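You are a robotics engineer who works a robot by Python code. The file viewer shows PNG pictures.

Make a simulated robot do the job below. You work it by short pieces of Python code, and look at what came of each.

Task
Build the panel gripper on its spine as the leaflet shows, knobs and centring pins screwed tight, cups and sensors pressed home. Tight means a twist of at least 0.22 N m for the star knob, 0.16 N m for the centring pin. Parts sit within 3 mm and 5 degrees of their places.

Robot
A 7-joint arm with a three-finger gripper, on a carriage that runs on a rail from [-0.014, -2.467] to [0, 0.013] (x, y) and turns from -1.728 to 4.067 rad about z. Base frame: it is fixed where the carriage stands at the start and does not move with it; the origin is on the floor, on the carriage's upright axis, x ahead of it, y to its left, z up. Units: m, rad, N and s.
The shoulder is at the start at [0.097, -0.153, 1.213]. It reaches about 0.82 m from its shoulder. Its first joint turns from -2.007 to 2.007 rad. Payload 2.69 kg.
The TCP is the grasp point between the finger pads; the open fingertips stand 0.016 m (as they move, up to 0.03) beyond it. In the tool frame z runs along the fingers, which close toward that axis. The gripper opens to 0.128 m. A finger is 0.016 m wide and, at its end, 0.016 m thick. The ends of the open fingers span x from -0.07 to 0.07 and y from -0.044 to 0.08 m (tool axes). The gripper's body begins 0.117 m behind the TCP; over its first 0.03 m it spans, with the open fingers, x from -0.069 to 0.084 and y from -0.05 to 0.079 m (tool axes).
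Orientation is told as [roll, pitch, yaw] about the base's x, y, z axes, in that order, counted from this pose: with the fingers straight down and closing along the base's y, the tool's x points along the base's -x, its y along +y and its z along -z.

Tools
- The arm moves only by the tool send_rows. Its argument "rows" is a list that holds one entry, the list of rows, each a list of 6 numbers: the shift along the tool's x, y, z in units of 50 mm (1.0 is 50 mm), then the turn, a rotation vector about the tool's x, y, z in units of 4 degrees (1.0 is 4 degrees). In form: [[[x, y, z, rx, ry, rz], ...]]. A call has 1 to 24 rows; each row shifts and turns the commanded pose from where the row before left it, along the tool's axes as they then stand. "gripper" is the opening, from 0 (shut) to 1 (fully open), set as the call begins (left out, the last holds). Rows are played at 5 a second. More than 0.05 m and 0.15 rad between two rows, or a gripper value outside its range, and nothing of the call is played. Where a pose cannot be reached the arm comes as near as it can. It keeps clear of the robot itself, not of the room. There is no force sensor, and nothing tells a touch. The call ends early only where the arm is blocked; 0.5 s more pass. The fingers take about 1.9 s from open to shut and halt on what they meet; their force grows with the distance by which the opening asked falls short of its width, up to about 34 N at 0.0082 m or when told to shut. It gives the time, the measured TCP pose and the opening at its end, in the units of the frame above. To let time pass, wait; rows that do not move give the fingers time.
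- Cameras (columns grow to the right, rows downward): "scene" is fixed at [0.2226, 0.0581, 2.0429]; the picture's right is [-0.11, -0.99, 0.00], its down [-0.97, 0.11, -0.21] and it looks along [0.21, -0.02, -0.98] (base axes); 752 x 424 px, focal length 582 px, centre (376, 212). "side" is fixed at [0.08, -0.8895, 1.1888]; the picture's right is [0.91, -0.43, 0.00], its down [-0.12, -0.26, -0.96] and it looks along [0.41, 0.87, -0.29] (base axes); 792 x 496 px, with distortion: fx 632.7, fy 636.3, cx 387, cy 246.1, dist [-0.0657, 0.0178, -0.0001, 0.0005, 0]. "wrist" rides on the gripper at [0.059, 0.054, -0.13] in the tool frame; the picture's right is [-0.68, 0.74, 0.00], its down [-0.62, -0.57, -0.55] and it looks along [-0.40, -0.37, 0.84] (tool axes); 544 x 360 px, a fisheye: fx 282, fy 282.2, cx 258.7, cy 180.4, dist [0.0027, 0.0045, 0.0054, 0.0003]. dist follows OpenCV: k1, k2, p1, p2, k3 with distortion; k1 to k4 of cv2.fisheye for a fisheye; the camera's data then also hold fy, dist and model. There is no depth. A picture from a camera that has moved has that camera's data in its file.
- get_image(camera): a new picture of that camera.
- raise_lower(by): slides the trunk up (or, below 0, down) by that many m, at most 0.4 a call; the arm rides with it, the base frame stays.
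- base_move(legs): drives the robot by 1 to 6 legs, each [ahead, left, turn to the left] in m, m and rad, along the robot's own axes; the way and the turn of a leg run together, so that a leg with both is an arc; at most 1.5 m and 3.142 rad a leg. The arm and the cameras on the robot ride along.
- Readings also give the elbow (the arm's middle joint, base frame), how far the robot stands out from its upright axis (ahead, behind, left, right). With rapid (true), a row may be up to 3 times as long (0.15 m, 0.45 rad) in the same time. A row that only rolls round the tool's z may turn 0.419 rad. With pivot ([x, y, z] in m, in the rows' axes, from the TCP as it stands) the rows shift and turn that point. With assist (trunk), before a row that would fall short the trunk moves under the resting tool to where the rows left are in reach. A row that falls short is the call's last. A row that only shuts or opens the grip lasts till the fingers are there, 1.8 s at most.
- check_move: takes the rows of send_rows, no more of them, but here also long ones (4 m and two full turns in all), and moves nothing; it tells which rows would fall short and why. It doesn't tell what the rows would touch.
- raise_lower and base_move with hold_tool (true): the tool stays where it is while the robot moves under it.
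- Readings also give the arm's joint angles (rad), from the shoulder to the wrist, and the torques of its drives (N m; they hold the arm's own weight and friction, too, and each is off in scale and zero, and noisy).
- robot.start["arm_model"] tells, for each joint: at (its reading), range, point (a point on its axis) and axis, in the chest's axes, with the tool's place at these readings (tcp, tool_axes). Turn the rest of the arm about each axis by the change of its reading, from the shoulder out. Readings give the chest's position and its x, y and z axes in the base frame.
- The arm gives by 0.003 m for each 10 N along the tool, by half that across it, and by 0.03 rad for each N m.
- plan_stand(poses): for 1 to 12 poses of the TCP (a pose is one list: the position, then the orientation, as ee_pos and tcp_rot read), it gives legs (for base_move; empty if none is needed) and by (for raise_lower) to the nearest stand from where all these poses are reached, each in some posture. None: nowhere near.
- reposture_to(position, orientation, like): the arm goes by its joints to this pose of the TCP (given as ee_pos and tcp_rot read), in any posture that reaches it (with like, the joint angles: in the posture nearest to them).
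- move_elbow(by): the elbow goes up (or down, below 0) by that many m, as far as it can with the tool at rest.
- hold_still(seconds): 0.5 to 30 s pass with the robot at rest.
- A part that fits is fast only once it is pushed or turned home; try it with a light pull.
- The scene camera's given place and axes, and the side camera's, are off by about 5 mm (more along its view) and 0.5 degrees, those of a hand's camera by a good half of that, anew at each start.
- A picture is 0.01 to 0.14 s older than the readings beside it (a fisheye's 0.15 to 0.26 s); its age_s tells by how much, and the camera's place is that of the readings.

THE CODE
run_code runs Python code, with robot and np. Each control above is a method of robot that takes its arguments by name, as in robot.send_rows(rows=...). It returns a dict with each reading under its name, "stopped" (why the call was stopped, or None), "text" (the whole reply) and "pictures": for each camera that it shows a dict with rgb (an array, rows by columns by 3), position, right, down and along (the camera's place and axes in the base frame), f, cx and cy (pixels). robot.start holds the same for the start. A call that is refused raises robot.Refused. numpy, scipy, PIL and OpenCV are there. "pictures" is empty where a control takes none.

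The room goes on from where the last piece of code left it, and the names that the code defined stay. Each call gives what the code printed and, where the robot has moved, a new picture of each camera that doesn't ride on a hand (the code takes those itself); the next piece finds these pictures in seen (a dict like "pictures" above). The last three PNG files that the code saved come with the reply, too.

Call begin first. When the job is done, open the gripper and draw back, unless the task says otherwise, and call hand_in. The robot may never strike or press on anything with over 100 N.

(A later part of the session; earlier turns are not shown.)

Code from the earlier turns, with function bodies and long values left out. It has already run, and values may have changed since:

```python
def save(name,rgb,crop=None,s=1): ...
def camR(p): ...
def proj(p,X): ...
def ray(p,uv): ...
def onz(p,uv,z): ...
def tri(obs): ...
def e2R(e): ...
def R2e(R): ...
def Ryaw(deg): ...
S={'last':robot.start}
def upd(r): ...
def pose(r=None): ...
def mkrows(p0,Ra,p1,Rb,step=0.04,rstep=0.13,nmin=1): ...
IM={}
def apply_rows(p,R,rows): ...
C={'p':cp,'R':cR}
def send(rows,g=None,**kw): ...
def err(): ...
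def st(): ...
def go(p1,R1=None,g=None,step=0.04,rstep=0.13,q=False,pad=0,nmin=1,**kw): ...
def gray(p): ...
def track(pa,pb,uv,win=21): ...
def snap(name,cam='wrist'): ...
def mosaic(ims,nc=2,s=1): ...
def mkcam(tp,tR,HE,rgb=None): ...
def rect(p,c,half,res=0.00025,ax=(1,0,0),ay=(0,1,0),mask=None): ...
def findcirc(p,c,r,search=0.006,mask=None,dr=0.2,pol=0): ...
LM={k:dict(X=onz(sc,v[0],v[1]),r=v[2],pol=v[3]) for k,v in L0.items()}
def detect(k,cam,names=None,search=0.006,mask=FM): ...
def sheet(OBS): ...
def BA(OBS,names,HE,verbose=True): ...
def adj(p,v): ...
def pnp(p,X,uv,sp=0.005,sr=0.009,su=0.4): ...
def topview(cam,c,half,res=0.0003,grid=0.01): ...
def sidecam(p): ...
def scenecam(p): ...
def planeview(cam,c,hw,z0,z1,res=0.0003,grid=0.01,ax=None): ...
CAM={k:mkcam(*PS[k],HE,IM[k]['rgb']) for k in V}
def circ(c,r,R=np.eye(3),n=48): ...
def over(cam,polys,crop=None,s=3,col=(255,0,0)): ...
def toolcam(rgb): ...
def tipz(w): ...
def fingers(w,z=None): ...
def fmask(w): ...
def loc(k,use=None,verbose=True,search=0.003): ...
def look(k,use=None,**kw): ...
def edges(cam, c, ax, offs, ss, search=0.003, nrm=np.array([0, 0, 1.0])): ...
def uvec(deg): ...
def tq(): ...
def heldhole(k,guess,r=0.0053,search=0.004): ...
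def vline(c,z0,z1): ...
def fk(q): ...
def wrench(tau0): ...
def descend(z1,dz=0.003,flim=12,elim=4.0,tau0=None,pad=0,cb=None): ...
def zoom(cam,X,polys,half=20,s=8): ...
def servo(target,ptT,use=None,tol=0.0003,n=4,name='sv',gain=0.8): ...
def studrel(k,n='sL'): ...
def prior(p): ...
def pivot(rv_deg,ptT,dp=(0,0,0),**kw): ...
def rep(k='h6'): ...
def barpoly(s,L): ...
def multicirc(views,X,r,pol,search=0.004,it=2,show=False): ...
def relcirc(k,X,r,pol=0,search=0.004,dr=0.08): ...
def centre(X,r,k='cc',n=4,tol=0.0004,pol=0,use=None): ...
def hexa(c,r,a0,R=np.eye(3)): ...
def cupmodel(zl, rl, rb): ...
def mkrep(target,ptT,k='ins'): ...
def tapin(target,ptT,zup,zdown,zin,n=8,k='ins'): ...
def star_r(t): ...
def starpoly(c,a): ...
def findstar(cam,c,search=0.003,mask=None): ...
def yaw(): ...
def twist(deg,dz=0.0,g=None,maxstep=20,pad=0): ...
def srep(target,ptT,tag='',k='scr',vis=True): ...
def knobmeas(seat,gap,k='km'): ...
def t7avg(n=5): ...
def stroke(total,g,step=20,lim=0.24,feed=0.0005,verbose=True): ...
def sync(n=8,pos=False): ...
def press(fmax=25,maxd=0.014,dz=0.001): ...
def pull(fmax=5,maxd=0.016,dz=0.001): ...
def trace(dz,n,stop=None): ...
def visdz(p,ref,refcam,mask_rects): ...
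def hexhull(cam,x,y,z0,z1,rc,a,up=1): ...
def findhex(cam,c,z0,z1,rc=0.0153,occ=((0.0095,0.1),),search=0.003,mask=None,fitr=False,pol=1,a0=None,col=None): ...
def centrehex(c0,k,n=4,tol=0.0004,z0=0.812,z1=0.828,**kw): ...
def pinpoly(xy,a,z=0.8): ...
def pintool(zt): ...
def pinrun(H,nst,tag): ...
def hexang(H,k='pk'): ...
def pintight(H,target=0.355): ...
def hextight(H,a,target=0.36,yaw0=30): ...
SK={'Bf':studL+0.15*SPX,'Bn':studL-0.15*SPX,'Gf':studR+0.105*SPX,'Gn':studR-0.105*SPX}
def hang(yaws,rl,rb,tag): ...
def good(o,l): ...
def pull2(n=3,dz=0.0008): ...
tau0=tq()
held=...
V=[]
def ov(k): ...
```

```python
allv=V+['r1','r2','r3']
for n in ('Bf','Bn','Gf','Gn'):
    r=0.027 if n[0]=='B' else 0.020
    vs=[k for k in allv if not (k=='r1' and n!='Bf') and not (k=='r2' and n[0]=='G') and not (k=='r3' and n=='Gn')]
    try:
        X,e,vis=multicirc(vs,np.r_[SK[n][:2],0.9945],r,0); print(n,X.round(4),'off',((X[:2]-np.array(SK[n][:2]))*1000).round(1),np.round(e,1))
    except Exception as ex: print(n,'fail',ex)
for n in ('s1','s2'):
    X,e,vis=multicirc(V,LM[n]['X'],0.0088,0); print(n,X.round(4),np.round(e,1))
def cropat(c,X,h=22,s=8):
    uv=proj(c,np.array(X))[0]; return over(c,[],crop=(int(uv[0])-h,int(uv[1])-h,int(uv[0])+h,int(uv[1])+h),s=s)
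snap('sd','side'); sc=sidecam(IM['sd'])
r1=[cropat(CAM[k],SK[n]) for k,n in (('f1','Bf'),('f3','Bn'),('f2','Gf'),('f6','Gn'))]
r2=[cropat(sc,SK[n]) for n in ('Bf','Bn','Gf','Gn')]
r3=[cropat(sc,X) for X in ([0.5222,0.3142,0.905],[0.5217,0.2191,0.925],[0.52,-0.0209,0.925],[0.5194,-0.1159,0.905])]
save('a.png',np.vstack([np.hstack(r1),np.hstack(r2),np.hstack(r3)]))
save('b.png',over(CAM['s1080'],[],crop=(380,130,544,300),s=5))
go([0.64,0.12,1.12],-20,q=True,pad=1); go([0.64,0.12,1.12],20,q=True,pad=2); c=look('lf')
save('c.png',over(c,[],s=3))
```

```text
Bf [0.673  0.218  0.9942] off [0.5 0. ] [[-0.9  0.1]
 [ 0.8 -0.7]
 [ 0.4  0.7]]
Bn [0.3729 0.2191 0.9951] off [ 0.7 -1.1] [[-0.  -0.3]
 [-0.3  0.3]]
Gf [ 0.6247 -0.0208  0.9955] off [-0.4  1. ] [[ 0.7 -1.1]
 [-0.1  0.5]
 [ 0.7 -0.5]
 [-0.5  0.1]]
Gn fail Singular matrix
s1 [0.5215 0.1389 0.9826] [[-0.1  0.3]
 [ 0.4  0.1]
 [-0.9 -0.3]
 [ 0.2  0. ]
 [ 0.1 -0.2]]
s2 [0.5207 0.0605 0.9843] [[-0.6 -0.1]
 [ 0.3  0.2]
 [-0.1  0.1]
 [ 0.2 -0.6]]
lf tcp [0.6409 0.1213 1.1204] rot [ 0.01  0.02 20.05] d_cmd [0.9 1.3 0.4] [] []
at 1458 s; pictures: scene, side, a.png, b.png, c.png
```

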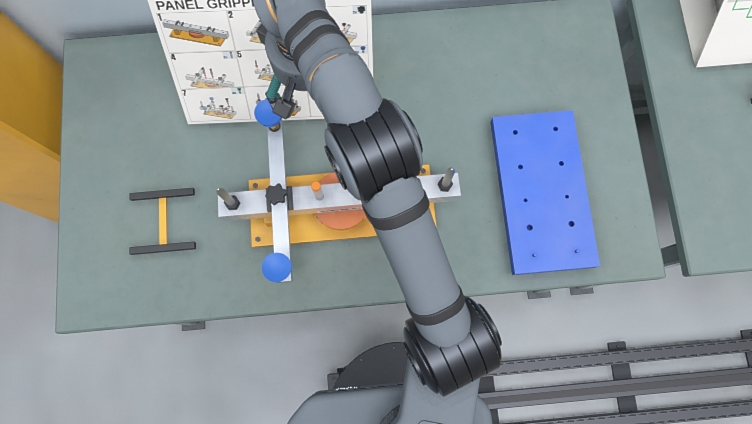

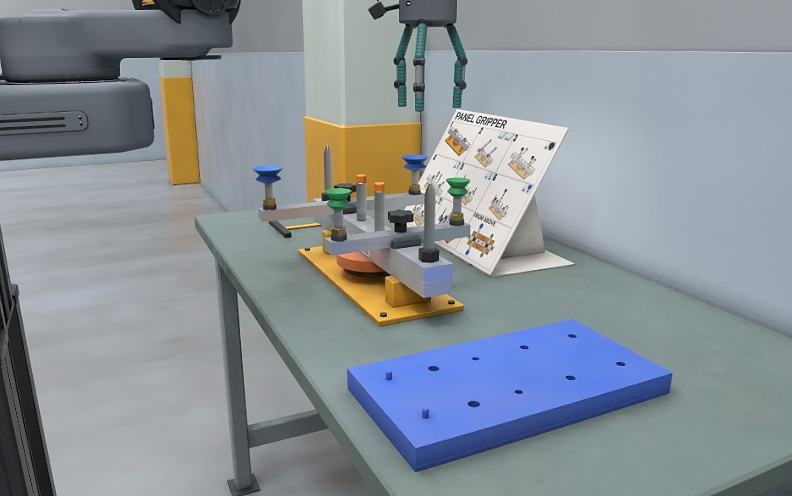

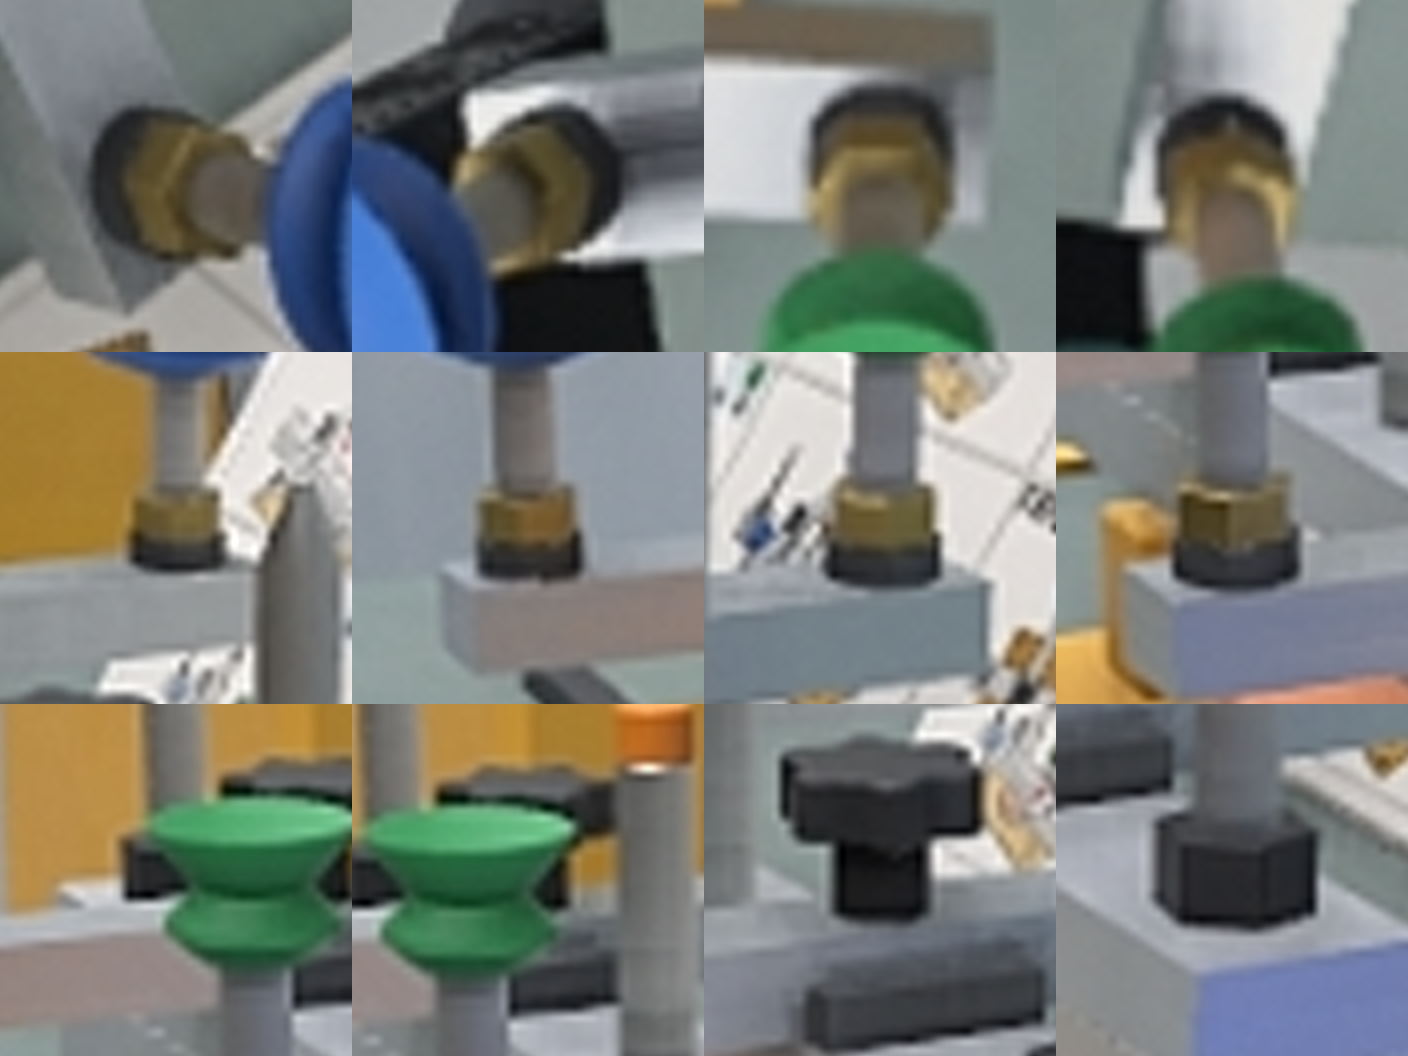

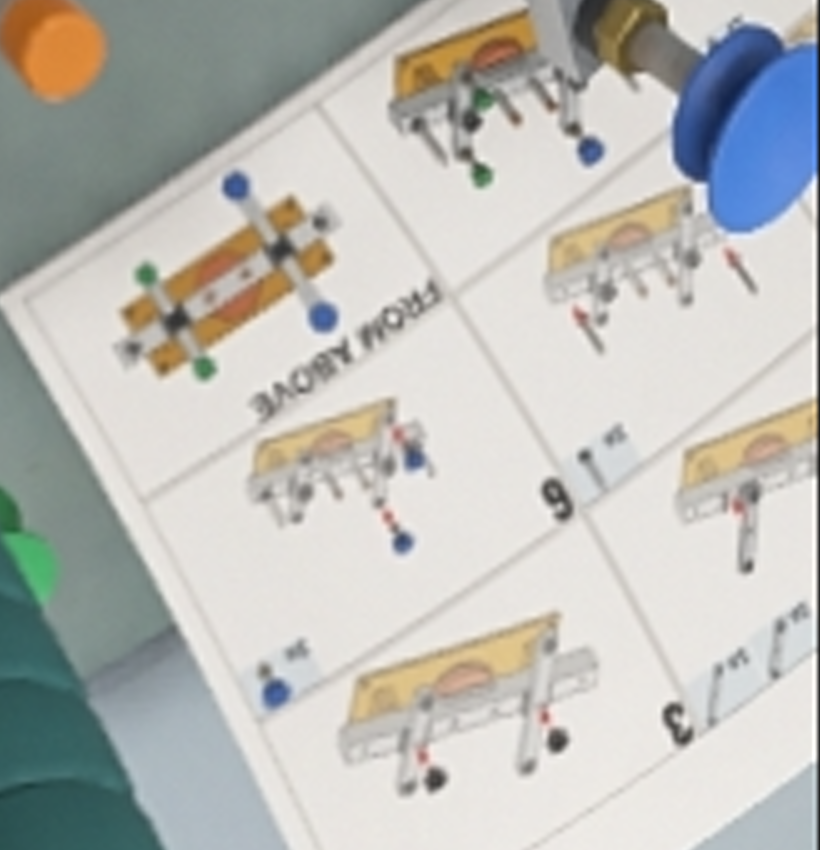

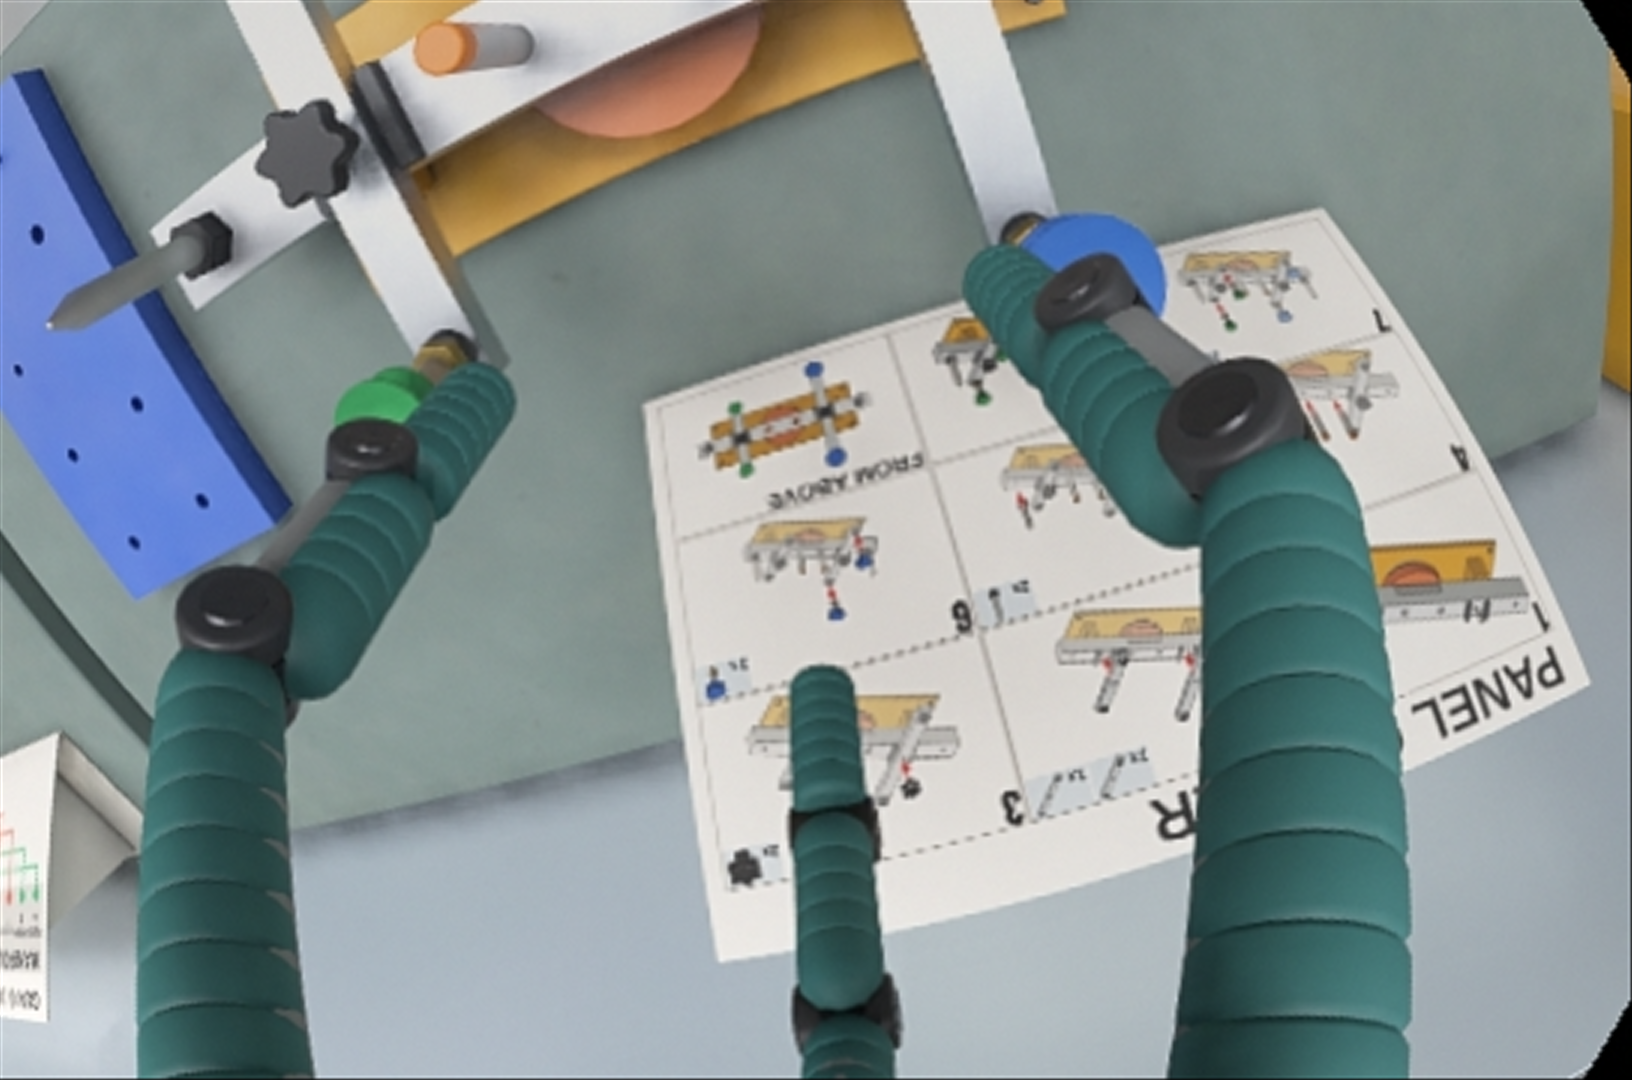

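```python
go([0.60,0.0,1.16],0,q=True)
go([0.45,-0.42,1.18],0,g=1.0,pad=3)
snap('fin','side'); A=IM['fin']['rgb']
sides=[k for k,v in IM.items() if v['rgb'].shape==A.shape]; print(sides)
sc=sidecam(IM['fin'])
def capv(rgb,X):
    uv=proj(sc,X)[0]; u,v=int(round(uv[0])),int(round(uv[1])); P=rgb[v-7:v+13,u-8:u+9].astype(float)
    w=np.clip(P[...,0]-P[...,2]-60,0,80); w[:,:4]=0; w[:,-4:]=0
    yy,xx=np.mgrid[:20,:17]; return round((w*yy).sum()/max(w.sum(),1)+v-7,2),int(w.sum())
for k in sides[-16:]:
    print(k,capv(IM[k]['rgb'],LM['s2']['X']),np.round(IM[k]['tcp'],2))
for rep in range(2):
    snap('fin2','side'); print('now',capv(IM['fin2']['rgb'],LM['s2']['X']))
P=[circ(LM[n]['X'],0.0088) for n in ('s1','s2')]
save('a.png',over(sc,P,crop=(240,135,480,305),s=5))
```

```text
t1463 p [ 0.4511 -0.4168  1.1814] rot [ 0.1  0.1 -0.1] w 0.1279 e [1.1 3.2 1.4] [ 0.06  0.06 -0.06] q [ 1.07 -0.35  0.58  1.25 -0.46  1.57 -1.18]
['fs1.000', 'fs0.750', 'fs0.550', 'fs0.450', 'fs0.350', 'fs0.250', 'fs0.125', 'fs0.000', 'h2s', 'ks', 'ps', 'qs', 'kms', 'km2s', 'km0s', 'km1s', 'pa', 'pb', 'pl0', 'pl1', 'pl2', 'pl3', 'pr0', 'pr1', 'pr2', 'pr3', 'sd', 'h0', 'h-60', 'h-120', 'h60', 'h120', 'h-80', 'fin']
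pl0 (np.float64(183.53), 9067) [0.52 0.31 0.96]
pl1 (np.float64(183.45), 9205) [0.52 0.32 0.96]
pl2 (np.float64(183.52), 9034) [0.52 0.31 0.96]
pl3 (np.float64(183.45), 9377) [0.52 0.31 0.96]
pr0 (np.float64(183.04), 9439) [ 0.52 -0.12  0.96]
pr1 (np.float64(183.06), 9346) [ 0.52 -0.12  0.96]
pr2 (np.float64(183.06), 9314) [ 0.52 -0.11  0.96]
pr3 (np.float64(183.07), 9348) [ 0.52 -0.12  0.96]
sd (np.float64(183.28), 9003) [0.56 0.05 1.11]
h0 (np.float64(183.19), 9607) [ 0.42 -0.42  1.14]
h-60 (np.float64(183.16), 9399) [ 0.4  -0.4   1.14]
h-120 (np.float64(183.2), 9552) [ 0.42 -0.42  1.14]
h60 (np.float64(183.09), 9353) [ 0.4  -0.4   1.14]
h120 (np.float64(183.1), 9360) [ 0.4  -0.4   1.14]
h-80 (np.float64(183.21), 9456) [ 0.42 -0.42  1.14]
fin (np.float64(183.22), 9422) [ 0.45 -0.42  1.18]
now (np.float64(183.22), 9407)
now (np.float64(183.22), 9410)
at 1463 s; pictures: scene, side, a.png
```

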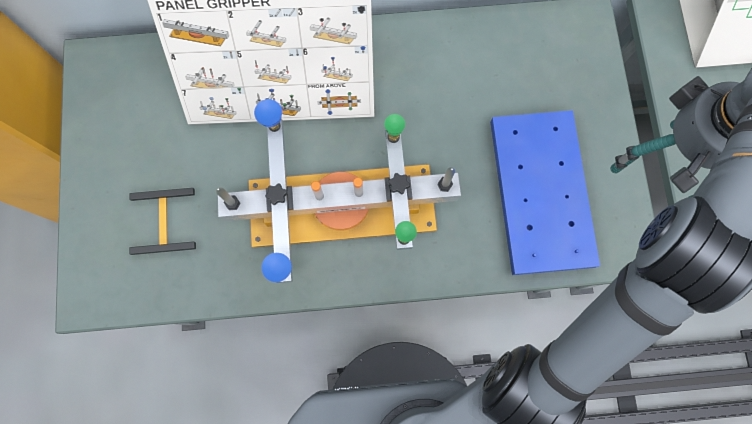

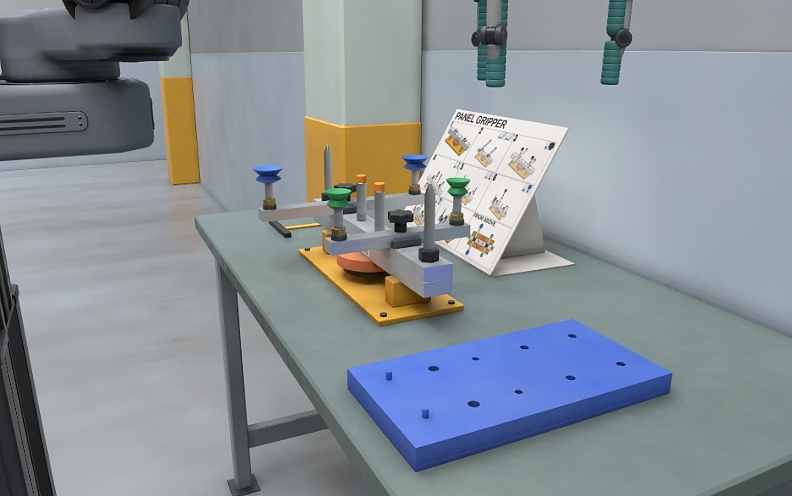

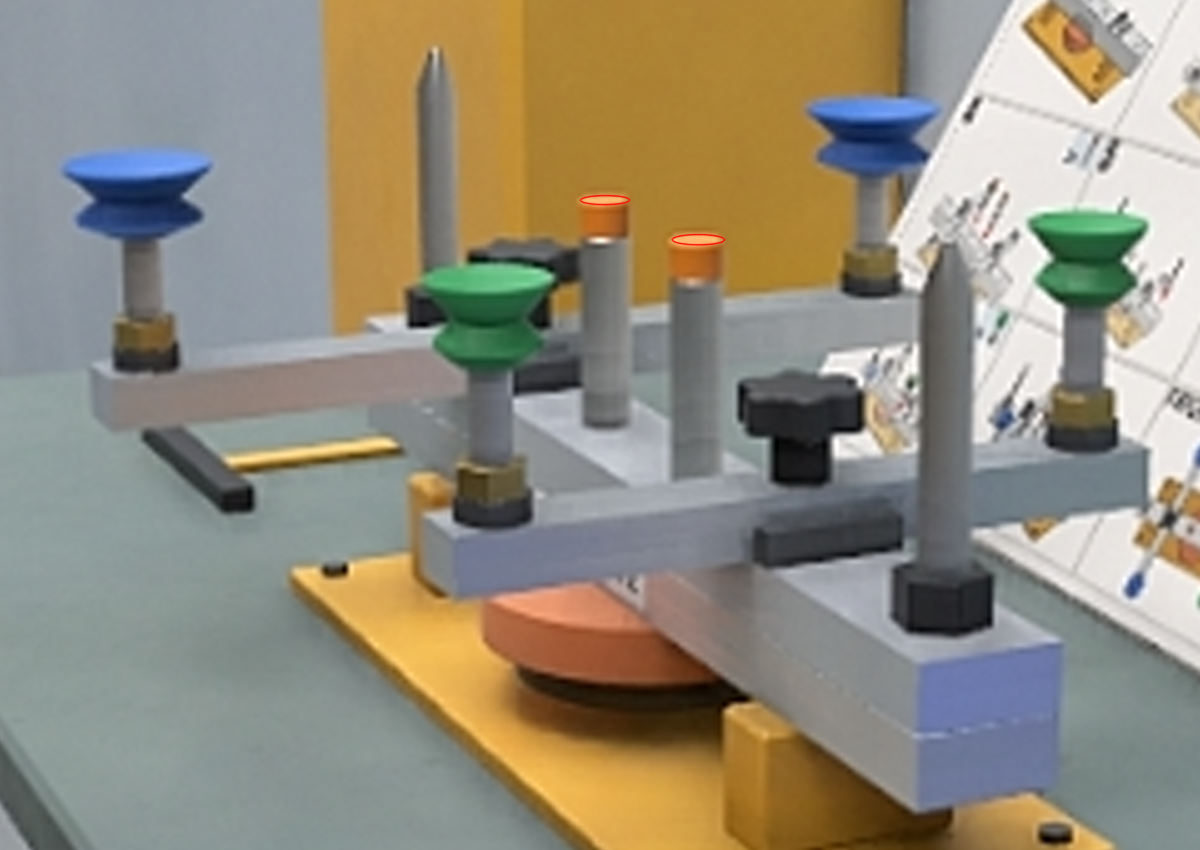

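Request:
hand_in()

```text
Handed in.
```

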